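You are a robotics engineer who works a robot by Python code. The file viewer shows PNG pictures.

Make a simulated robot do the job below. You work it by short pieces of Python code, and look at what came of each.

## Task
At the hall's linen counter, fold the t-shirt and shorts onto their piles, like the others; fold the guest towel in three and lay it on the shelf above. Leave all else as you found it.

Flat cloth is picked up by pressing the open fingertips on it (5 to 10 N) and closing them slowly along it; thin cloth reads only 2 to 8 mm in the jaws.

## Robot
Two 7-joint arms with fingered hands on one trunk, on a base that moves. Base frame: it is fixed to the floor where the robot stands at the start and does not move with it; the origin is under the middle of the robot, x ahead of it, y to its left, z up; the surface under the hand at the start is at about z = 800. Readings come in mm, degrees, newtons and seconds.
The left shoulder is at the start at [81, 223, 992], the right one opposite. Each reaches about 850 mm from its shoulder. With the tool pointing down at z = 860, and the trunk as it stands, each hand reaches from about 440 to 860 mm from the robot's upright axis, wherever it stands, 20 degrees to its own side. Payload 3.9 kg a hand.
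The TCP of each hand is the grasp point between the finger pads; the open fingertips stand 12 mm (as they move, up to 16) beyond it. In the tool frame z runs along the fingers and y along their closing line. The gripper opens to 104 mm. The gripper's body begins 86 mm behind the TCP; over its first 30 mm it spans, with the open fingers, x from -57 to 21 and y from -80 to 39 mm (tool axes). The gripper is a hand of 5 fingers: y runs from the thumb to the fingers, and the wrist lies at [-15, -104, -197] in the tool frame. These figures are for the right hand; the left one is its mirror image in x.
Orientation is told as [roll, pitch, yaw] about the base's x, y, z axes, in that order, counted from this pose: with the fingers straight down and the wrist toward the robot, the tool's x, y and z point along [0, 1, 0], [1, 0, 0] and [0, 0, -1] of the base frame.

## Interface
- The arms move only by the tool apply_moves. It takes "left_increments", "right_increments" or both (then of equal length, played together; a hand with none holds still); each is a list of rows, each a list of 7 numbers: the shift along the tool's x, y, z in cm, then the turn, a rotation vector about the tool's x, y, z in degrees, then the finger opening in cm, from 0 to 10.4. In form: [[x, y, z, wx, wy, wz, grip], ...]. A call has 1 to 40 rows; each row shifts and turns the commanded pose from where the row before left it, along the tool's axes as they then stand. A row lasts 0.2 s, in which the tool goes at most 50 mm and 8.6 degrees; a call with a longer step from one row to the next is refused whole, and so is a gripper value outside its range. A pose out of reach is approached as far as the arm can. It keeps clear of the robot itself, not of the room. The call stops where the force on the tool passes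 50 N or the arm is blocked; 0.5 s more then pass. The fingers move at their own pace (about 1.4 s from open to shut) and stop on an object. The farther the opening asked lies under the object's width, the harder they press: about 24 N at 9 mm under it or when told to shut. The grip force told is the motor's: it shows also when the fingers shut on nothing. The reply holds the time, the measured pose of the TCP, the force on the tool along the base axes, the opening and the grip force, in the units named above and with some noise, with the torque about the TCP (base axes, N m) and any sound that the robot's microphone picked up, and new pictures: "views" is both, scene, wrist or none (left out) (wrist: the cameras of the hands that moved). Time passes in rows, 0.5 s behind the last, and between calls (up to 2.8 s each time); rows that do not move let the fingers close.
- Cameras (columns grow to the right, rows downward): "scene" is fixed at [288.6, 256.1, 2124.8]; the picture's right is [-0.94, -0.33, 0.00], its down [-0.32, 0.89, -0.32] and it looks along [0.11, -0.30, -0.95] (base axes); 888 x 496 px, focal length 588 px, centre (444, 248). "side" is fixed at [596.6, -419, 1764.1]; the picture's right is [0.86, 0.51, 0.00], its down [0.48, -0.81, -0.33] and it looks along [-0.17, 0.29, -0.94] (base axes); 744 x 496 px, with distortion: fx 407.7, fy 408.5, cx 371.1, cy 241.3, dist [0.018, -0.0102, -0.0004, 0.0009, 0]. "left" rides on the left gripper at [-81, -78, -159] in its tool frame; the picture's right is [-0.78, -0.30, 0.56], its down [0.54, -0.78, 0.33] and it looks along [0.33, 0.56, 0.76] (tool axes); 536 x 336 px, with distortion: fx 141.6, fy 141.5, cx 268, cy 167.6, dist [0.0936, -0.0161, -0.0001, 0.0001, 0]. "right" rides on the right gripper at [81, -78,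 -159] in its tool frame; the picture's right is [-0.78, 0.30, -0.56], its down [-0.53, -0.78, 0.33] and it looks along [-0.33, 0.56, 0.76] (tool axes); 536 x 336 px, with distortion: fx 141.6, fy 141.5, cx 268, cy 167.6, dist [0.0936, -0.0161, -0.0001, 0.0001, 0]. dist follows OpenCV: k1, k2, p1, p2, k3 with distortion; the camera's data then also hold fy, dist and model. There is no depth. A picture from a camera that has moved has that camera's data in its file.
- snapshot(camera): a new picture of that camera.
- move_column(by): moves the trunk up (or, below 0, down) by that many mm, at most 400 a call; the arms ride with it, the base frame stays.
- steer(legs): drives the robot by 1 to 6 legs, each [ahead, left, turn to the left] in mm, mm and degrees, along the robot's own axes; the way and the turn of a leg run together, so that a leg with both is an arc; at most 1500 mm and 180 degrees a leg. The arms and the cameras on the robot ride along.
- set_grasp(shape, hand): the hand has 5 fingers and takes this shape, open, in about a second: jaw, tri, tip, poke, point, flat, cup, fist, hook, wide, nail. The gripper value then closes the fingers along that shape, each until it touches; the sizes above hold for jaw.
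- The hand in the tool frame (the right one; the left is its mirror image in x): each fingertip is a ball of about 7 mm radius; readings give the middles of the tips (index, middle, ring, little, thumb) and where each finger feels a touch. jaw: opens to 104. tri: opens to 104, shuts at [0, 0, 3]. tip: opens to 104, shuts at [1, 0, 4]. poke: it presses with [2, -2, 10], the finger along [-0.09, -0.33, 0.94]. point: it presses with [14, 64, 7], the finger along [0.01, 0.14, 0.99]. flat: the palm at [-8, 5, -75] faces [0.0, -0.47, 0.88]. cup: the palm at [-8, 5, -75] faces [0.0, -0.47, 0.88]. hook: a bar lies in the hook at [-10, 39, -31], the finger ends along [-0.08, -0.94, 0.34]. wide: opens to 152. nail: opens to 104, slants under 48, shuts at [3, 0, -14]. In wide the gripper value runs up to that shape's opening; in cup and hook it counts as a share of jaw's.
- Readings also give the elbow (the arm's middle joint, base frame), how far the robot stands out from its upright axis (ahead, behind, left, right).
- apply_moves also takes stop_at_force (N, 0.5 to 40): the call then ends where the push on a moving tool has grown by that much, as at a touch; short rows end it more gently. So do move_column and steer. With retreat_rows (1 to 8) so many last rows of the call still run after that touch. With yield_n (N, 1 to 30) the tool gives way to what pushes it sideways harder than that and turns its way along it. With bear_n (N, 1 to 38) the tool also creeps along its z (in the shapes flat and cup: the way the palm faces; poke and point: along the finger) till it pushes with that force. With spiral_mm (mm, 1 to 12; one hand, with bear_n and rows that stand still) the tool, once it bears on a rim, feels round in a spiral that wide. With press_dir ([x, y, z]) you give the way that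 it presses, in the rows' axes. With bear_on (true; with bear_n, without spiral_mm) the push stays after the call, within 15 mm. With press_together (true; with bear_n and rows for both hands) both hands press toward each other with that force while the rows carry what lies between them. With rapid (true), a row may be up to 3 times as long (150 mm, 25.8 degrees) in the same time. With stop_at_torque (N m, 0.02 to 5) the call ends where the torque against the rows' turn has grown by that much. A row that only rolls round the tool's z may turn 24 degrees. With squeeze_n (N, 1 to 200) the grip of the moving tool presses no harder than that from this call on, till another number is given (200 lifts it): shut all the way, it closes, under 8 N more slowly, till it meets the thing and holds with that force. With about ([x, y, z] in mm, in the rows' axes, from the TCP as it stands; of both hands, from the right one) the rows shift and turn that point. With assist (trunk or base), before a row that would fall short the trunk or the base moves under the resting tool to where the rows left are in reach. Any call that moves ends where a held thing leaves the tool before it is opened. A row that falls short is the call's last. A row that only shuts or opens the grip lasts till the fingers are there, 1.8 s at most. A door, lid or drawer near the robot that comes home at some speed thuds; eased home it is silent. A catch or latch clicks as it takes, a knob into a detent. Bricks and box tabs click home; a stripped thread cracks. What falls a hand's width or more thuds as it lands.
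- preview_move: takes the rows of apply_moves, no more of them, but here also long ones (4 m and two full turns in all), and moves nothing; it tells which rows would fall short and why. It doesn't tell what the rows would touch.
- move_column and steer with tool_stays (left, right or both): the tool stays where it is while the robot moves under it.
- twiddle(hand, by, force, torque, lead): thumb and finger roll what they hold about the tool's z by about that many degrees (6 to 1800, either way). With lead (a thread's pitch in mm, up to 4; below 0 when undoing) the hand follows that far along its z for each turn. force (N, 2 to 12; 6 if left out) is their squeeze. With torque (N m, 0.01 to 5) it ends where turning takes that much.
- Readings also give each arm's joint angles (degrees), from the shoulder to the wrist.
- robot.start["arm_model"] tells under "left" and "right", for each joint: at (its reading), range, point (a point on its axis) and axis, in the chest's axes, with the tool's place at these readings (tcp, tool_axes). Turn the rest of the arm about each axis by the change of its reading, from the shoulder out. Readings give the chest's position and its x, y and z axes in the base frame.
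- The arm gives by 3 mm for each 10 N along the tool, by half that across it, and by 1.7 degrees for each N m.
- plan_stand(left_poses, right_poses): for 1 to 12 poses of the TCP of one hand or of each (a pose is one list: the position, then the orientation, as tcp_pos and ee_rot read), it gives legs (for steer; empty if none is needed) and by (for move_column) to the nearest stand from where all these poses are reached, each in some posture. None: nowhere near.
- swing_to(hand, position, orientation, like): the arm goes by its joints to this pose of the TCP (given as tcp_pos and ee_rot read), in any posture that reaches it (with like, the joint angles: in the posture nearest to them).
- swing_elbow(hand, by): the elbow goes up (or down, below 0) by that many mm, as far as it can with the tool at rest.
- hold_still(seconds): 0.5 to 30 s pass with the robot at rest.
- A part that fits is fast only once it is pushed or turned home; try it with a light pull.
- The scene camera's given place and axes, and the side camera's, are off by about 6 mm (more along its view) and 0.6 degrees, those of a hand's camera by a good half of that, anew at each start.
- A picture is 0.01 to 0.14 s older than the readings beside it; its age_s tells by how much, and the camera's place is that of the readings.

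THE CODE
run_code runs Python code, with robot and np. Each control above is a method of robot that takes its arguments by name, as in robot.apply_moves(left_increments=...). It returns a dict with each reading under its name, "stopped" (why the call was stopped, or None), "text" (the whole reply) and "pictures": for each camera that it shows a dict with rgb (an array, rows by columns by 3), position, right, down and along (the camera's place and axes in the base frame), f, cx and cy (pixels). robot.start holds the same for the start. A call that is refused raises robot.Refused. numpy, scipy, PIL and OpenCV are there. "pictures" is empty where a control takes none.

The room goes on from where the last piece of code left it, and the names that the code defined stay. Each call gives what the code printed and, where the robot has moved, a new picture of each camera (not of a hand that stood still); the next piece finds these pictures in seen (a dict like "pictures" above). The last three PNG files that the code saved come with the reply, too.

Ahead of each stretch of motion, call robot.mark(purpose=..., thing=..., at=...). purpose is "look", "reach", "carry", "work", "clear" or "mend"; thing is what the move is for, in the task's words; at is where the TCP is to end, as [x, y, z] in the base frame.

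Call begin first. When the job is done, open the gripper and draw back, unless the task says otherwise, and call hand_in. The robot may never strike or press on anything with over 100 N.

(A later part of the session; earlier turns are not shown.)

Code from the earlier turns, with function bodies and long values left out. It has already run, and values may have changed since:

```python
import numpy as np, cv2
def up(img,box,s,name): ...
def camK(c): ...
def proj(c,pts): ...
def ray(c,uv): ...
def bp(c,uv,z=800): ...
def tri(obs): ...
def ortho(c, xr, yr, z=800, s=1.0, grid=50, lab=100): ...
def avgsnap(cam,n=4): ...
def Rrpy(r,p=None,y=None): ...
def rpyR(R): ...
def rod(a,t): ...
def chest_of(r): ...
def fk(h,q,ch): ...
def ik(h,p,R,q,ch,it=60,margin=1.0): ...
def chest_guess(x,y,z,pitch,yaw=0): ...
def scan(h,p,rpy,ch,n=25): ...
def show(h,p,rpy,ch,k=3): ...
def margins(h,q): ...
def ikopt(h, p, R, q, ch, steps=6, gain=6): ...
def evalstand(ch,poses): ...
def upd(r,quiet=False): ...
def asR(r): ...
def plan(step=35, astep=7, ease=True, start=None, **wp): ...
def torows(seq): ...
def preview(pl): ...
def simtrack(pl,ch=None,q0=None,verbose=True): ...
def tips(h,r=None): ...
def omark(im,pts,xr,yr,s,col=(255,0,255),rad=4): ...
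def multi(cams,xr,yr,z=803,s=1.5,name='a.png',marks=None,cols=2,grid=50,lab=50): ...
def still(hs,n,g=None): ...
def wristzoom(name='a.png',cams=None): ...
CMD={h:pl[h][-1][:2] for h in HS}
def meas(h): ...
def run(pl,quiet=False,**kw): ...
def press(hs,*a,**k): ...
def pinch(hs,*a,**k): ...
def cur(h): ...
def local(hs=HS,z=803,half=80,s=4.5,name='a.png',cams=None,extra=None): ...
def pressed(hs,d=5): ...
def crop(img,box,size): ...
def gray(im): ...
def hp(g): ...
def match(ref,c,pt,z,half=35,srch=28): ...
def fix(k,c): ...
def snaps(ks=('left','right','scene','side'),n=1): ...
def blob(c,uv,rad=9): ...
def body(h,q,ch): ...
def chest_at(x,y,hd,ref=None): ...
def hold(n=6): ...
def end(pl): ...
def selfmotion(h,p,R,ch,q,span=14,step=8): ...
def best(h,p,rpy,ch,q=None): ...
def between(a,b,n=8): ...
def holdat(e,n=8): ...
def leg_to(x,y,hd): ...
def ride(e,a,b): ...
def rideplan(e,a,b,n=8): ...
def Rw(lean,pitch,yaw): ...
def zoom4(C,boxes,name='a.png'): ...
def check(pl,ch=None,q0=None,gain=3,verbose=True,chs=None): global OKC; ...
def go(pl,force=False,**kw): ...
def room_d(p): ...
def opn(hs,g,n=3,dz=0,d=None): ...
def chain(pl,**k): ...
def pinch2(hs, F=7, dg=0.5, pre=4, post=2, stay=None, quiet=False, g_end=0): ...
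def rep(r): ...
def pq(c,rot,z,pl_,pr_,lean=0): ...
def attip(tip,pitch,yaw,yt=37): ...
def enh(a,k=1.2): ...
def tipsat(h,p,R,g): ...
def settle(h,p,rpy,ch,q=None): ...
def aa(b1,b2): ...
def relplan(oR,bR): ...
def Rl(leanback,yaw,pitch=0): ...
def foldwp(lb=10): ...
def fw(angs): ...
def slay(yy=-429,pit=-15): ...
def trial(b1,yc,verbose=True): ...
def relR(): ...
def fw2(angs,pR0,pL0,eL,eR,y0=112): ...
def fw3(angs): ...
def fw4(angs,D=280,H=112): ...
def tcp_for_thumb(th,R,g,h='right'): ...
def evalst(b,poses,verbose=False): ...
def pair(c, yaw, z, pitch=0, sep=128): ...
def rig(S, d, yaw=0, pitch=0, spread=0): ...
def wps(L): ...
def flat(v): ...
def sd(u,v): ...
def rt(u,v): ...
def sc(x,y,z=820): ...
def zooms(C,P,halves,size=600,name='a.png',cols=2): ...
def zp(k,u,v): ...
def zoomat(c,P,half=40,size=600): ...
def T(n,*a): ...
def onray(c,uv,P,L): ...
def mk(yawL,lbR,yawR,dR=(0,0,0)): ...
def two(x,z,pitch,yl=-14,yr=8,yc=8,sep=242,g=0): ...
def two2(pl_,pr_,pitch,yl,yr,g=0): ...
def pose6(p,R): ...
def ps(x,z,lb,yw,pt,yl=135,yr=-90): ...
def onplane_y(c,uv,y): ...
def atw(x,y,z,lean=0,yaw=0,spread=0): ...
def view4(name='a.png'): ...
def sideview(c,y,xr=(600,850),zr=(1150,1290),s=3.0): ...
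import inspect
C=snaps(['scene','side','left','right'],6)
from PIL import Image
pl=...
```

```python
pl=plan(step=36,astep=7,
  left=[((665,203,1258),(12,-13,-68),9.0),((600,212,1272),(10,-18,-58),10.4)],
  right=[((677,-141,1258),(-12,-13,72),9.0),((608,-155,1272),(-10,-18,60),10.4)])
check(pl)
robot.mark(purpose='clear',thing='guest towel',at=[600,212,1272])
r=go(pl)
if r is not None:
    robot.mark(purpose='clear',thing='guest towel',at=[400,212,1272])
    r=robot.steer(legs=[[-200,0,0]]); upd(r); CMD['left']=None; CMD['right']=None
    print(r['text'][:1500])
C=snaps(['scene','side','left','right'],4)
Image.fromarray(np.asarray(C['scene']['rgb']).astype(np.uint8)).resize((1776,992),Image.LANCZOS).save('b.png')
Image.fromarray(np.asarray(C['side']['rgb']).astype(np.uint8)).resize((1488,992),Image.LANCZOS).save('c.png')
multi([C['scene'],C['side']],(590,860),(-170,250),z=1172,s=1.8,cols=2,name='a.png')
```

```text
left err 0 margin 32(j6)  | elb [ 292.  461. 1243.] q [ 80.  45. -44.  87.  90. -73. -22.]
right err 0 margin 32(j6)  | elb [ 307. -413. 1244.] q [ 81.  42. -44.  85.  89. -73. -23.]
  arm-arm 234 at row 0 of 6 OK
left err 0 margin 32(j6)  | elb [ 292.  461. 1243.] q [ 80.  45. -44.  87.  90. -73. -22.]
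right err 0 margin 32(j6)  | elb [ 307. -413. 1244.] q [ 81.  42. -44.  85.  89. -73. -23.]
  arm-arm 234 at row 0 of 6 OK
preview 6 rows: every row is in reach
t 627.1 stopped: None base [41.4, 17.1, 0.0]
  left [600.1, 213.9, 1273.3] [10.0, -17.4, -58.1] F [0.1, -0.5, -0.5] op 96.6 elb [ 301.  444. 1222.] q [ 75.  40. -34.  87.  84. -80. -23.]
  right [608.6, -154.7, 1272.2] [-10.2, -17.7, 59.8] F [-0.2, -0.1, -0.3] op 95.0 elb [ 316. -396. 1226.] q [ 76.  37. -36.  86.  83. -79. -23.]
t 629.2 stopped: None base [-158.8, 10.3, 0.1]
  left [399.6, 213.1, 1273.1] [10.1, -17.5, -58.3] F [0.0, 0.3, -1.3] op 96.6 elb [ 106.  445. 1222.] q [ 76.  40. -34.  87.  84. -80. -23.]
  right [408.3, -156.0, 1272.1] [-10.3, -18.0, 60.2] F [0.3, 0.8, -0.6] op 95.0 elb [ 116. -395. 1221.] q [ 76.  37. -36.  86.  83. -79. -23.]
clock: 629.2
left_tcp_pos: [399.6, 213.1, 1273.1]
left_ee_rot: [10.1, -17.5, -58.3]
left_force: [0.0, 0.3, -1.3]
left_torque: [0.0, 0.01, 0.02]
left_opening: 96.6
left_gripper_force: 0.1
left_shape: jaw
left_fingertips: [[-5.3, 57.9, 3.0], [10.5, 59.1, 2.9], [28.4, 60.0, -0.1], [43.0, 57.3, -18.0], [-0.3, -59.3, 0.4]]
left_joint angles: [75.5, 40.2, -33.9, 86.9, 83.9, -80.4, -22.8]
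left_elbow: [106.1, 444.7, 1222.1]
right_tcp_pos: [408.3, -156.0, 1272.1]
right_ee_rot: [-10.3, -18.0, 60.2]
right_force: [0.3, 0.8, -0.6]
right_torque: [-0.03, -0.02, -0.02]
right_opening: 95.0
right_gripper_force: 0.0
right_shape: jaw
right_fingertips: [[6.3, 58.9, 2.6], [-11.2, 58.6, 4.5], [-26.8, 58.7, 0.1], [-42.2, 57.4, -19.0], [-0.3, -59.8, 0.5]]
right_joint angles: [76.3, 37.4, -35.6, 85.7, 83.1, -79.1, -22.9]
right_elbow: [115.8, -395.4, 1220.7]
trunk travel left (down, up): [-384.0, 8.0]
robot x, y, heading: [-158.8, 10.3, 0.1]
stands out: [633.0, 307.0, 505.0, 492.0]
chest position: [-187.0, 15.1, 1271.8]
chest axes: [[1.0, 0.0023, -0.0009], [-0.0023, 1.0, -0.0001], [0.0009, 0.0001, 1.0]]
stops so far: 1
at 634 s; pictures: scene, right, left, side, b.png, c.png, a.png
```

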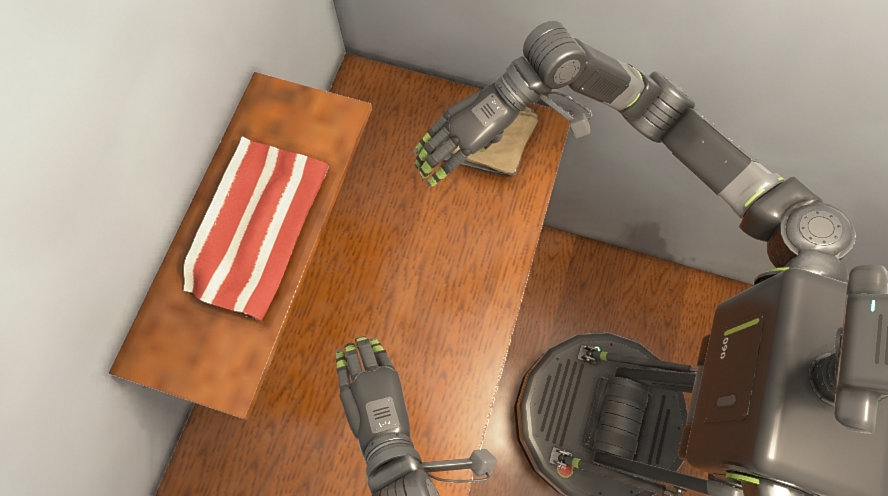

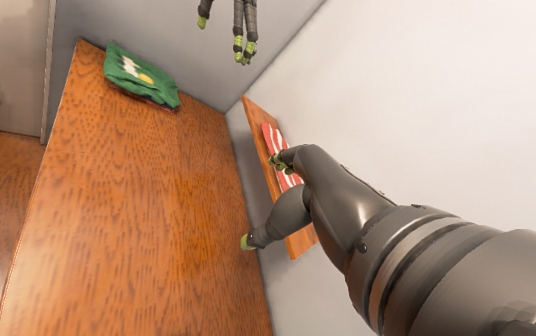

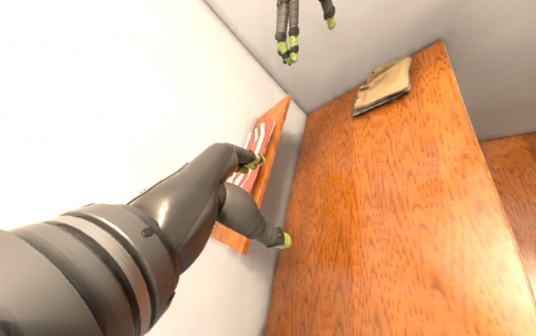

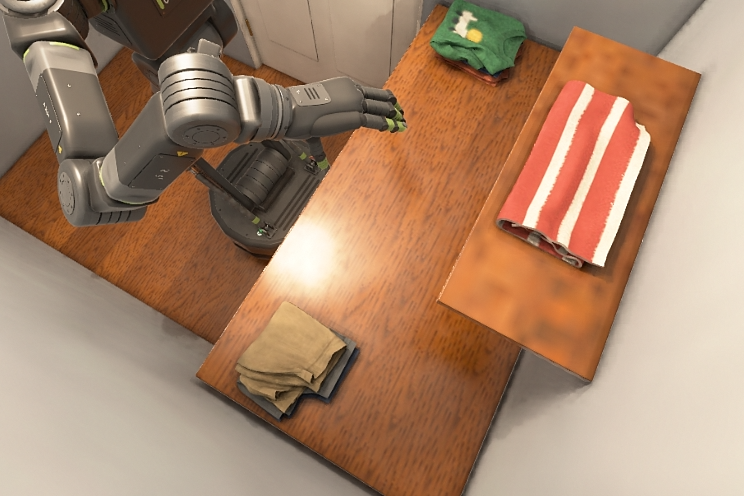

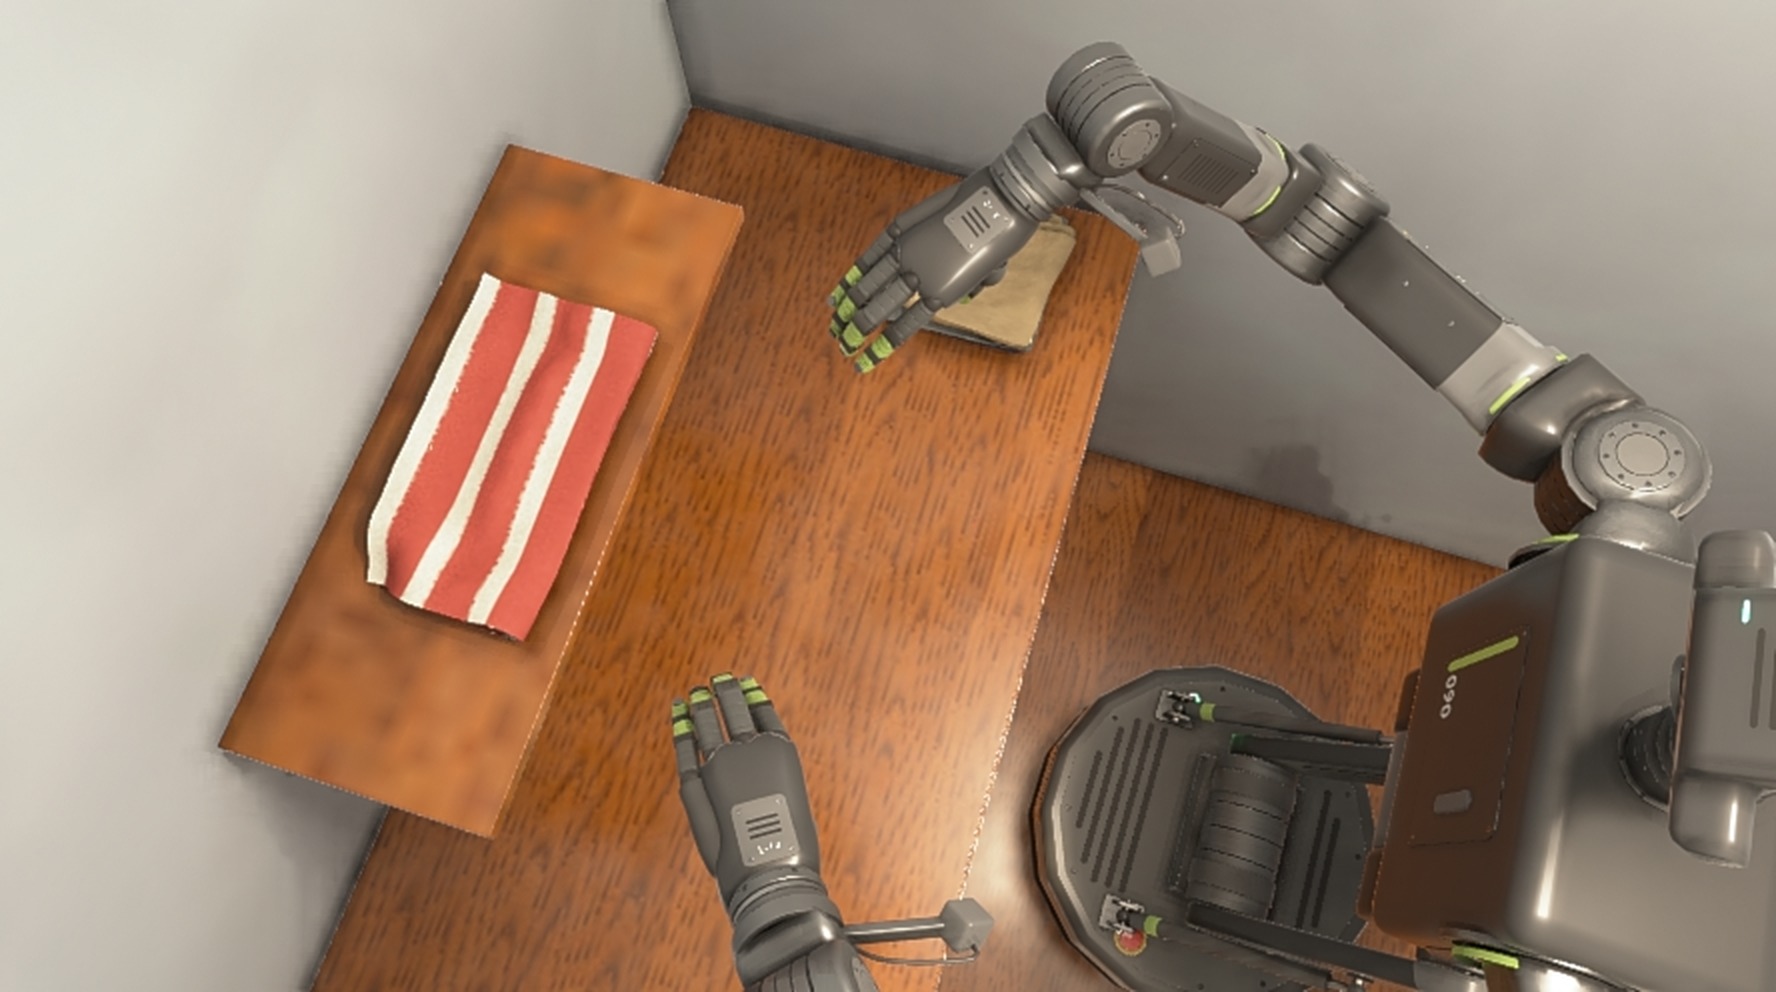

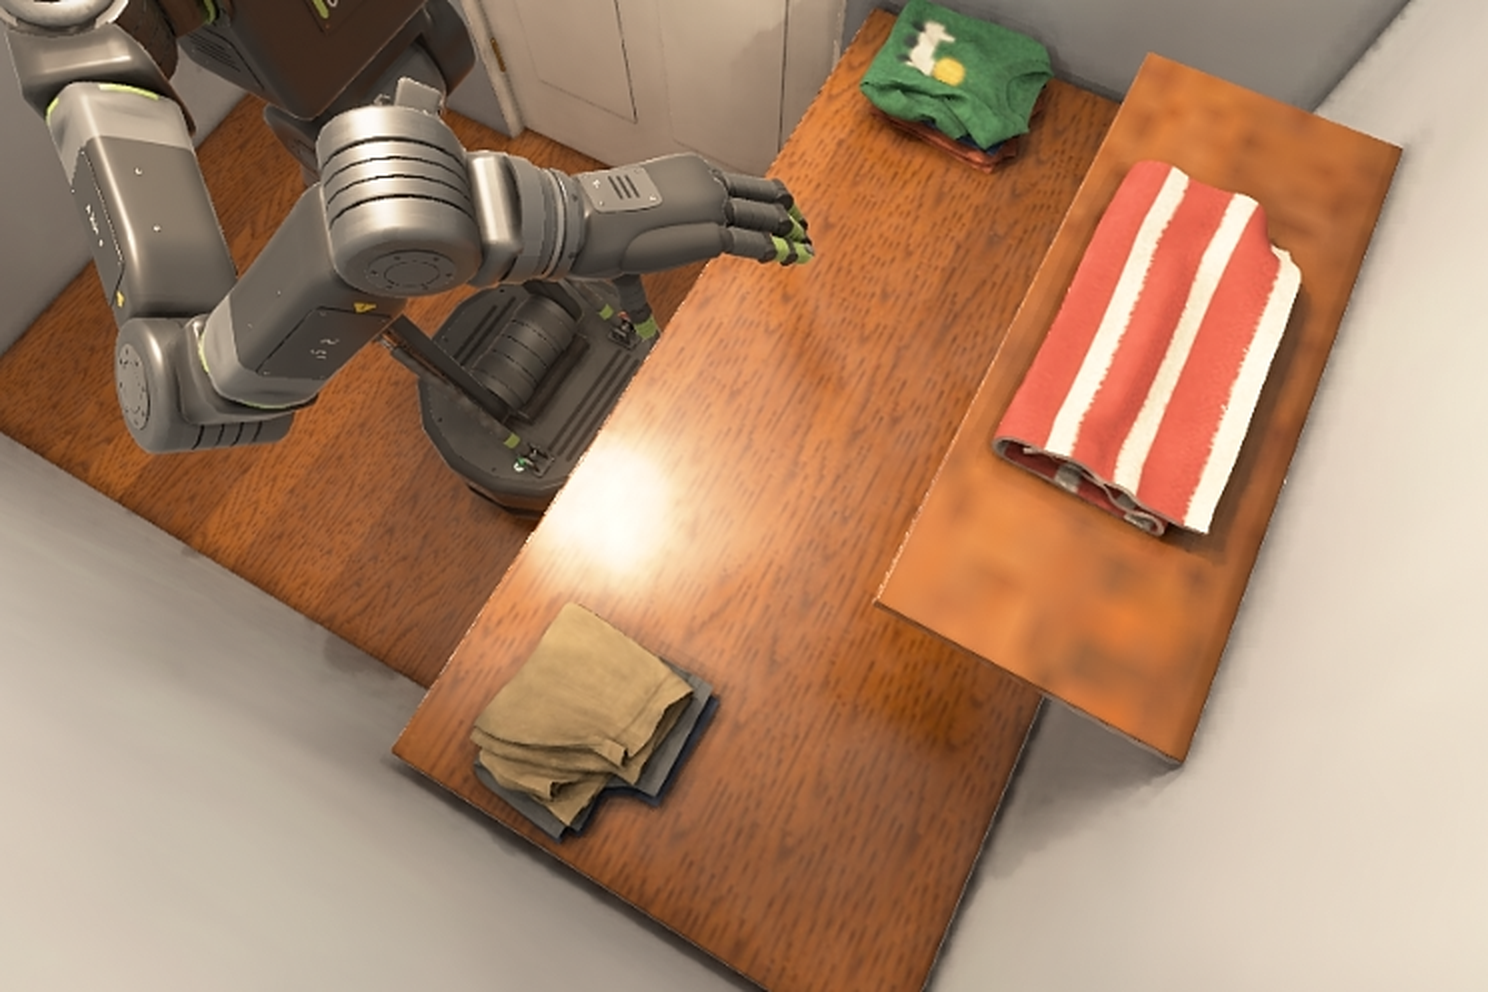

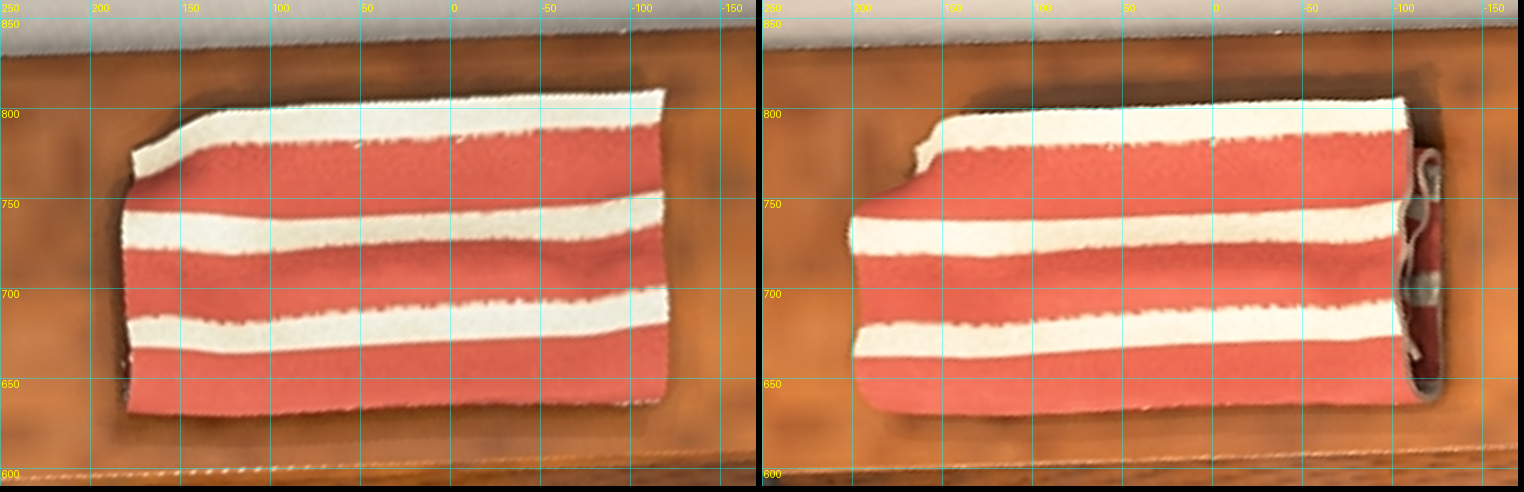

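```python
S0=robot.start['pictures']
def crop(c,box,k):
    im=Image.fromarray(np.asarray(c['rgb']).astype(np.uint8)).crop(box)
    return im.resize((im.width*k,im.height*k),Image.LANCZOS)
W=Image.new('RGB',(1500,1300))
W.paste(crop(S0['side'],(410,0,560,110),5),(0,0)); W.paste(crop(C['side'],(410,0,560,110),5),(750,0))
W.paste(crop(S0['side'],(220,285,370,435),5),(0,550)); W.paste(crop(C['side'],(220,285,370,435),5),(750,550))
W.save('a.png')
W=Image.new('RGB',(1500,700))
W.paste(crop(C['right'],(85,25,195,125),7),(0,0)); W.paste(crop(C['left'],(330,35,434,135),7),(772,0))
W.save('b.png')
Image.fromarray(np.asarray(S0['side']['rgb']).astype(np.uint8)).resize((1488,992),Image.LANCZOS).save('c.png')
```

```text
at 634 s; pictures: a.png, b.png, c.png
```

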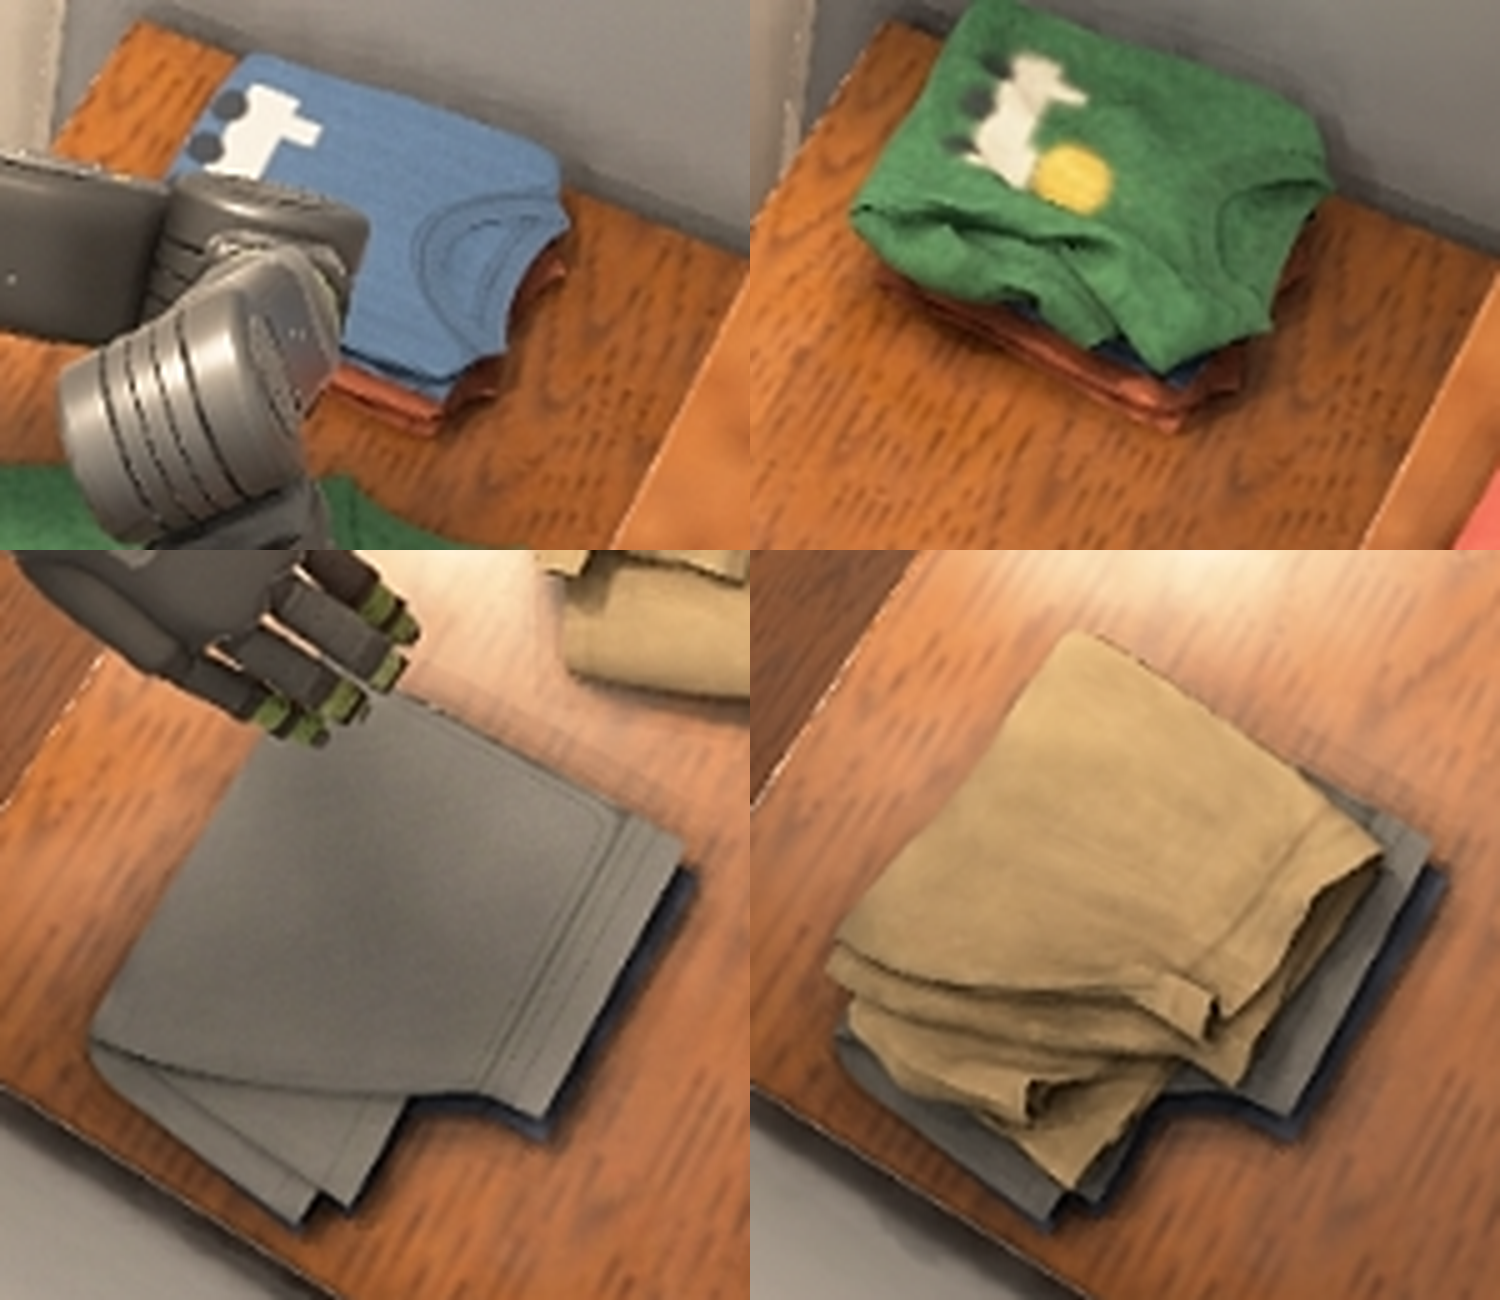

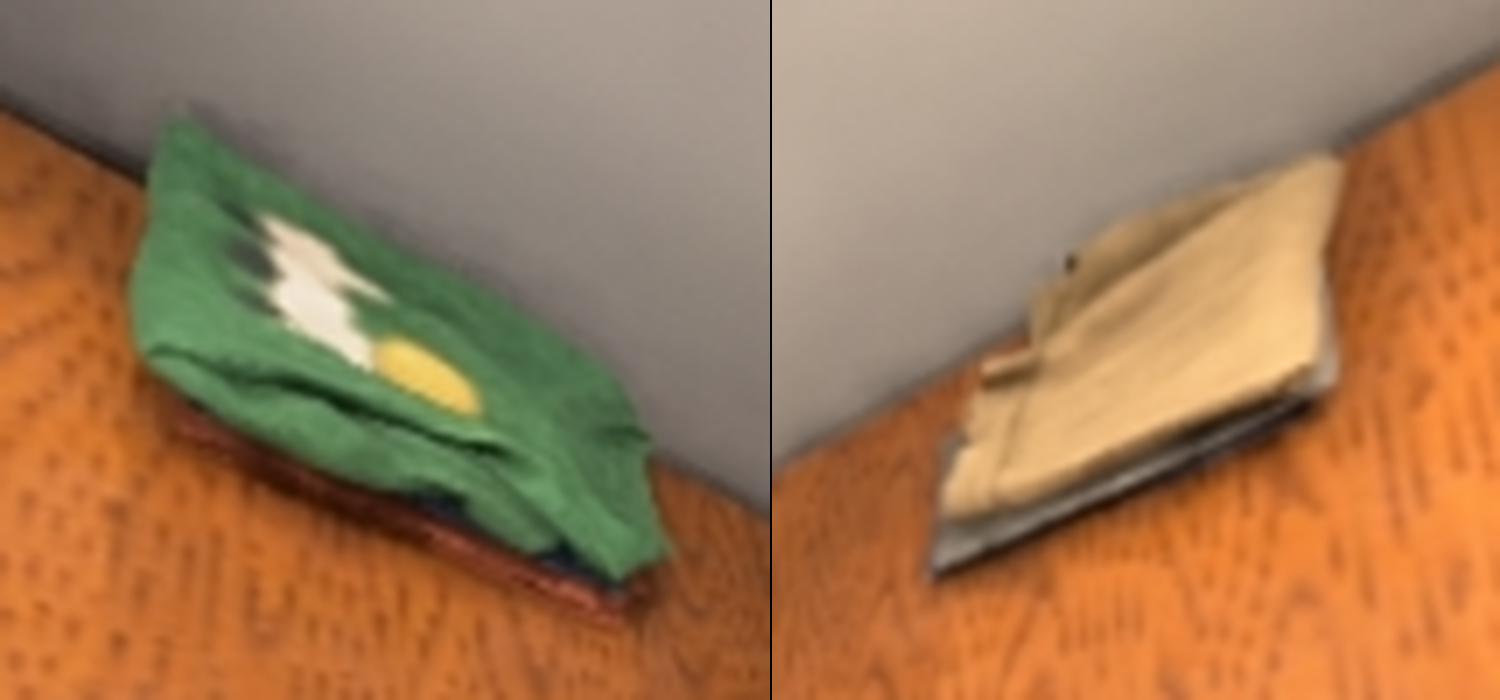

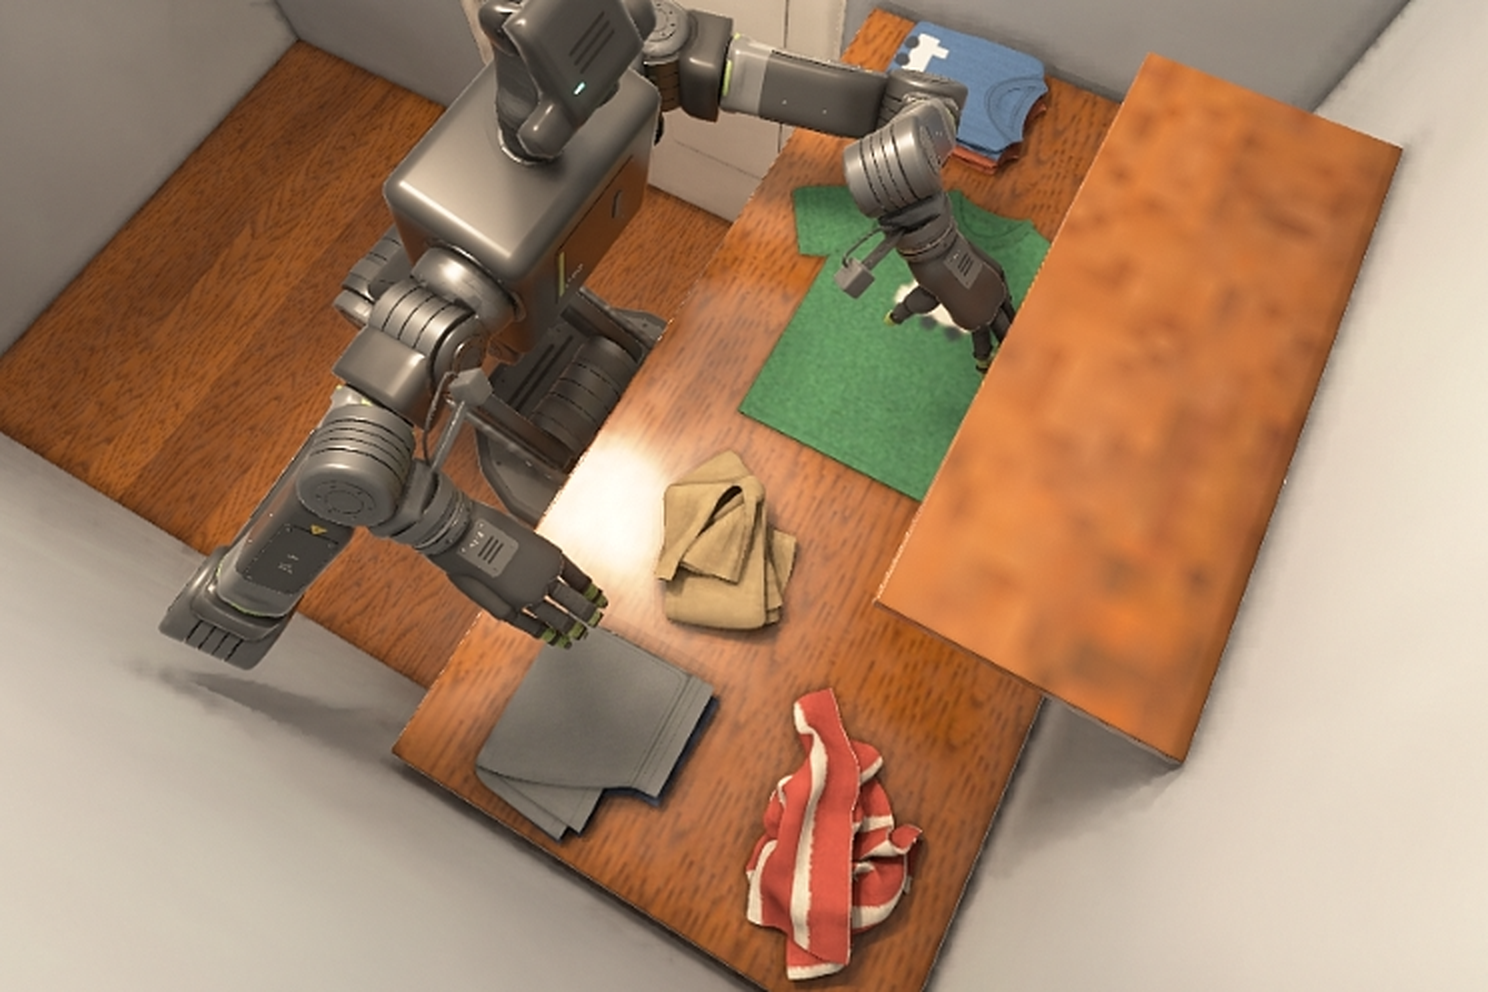

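Request:
hand_in()

```text
Handed in.
```

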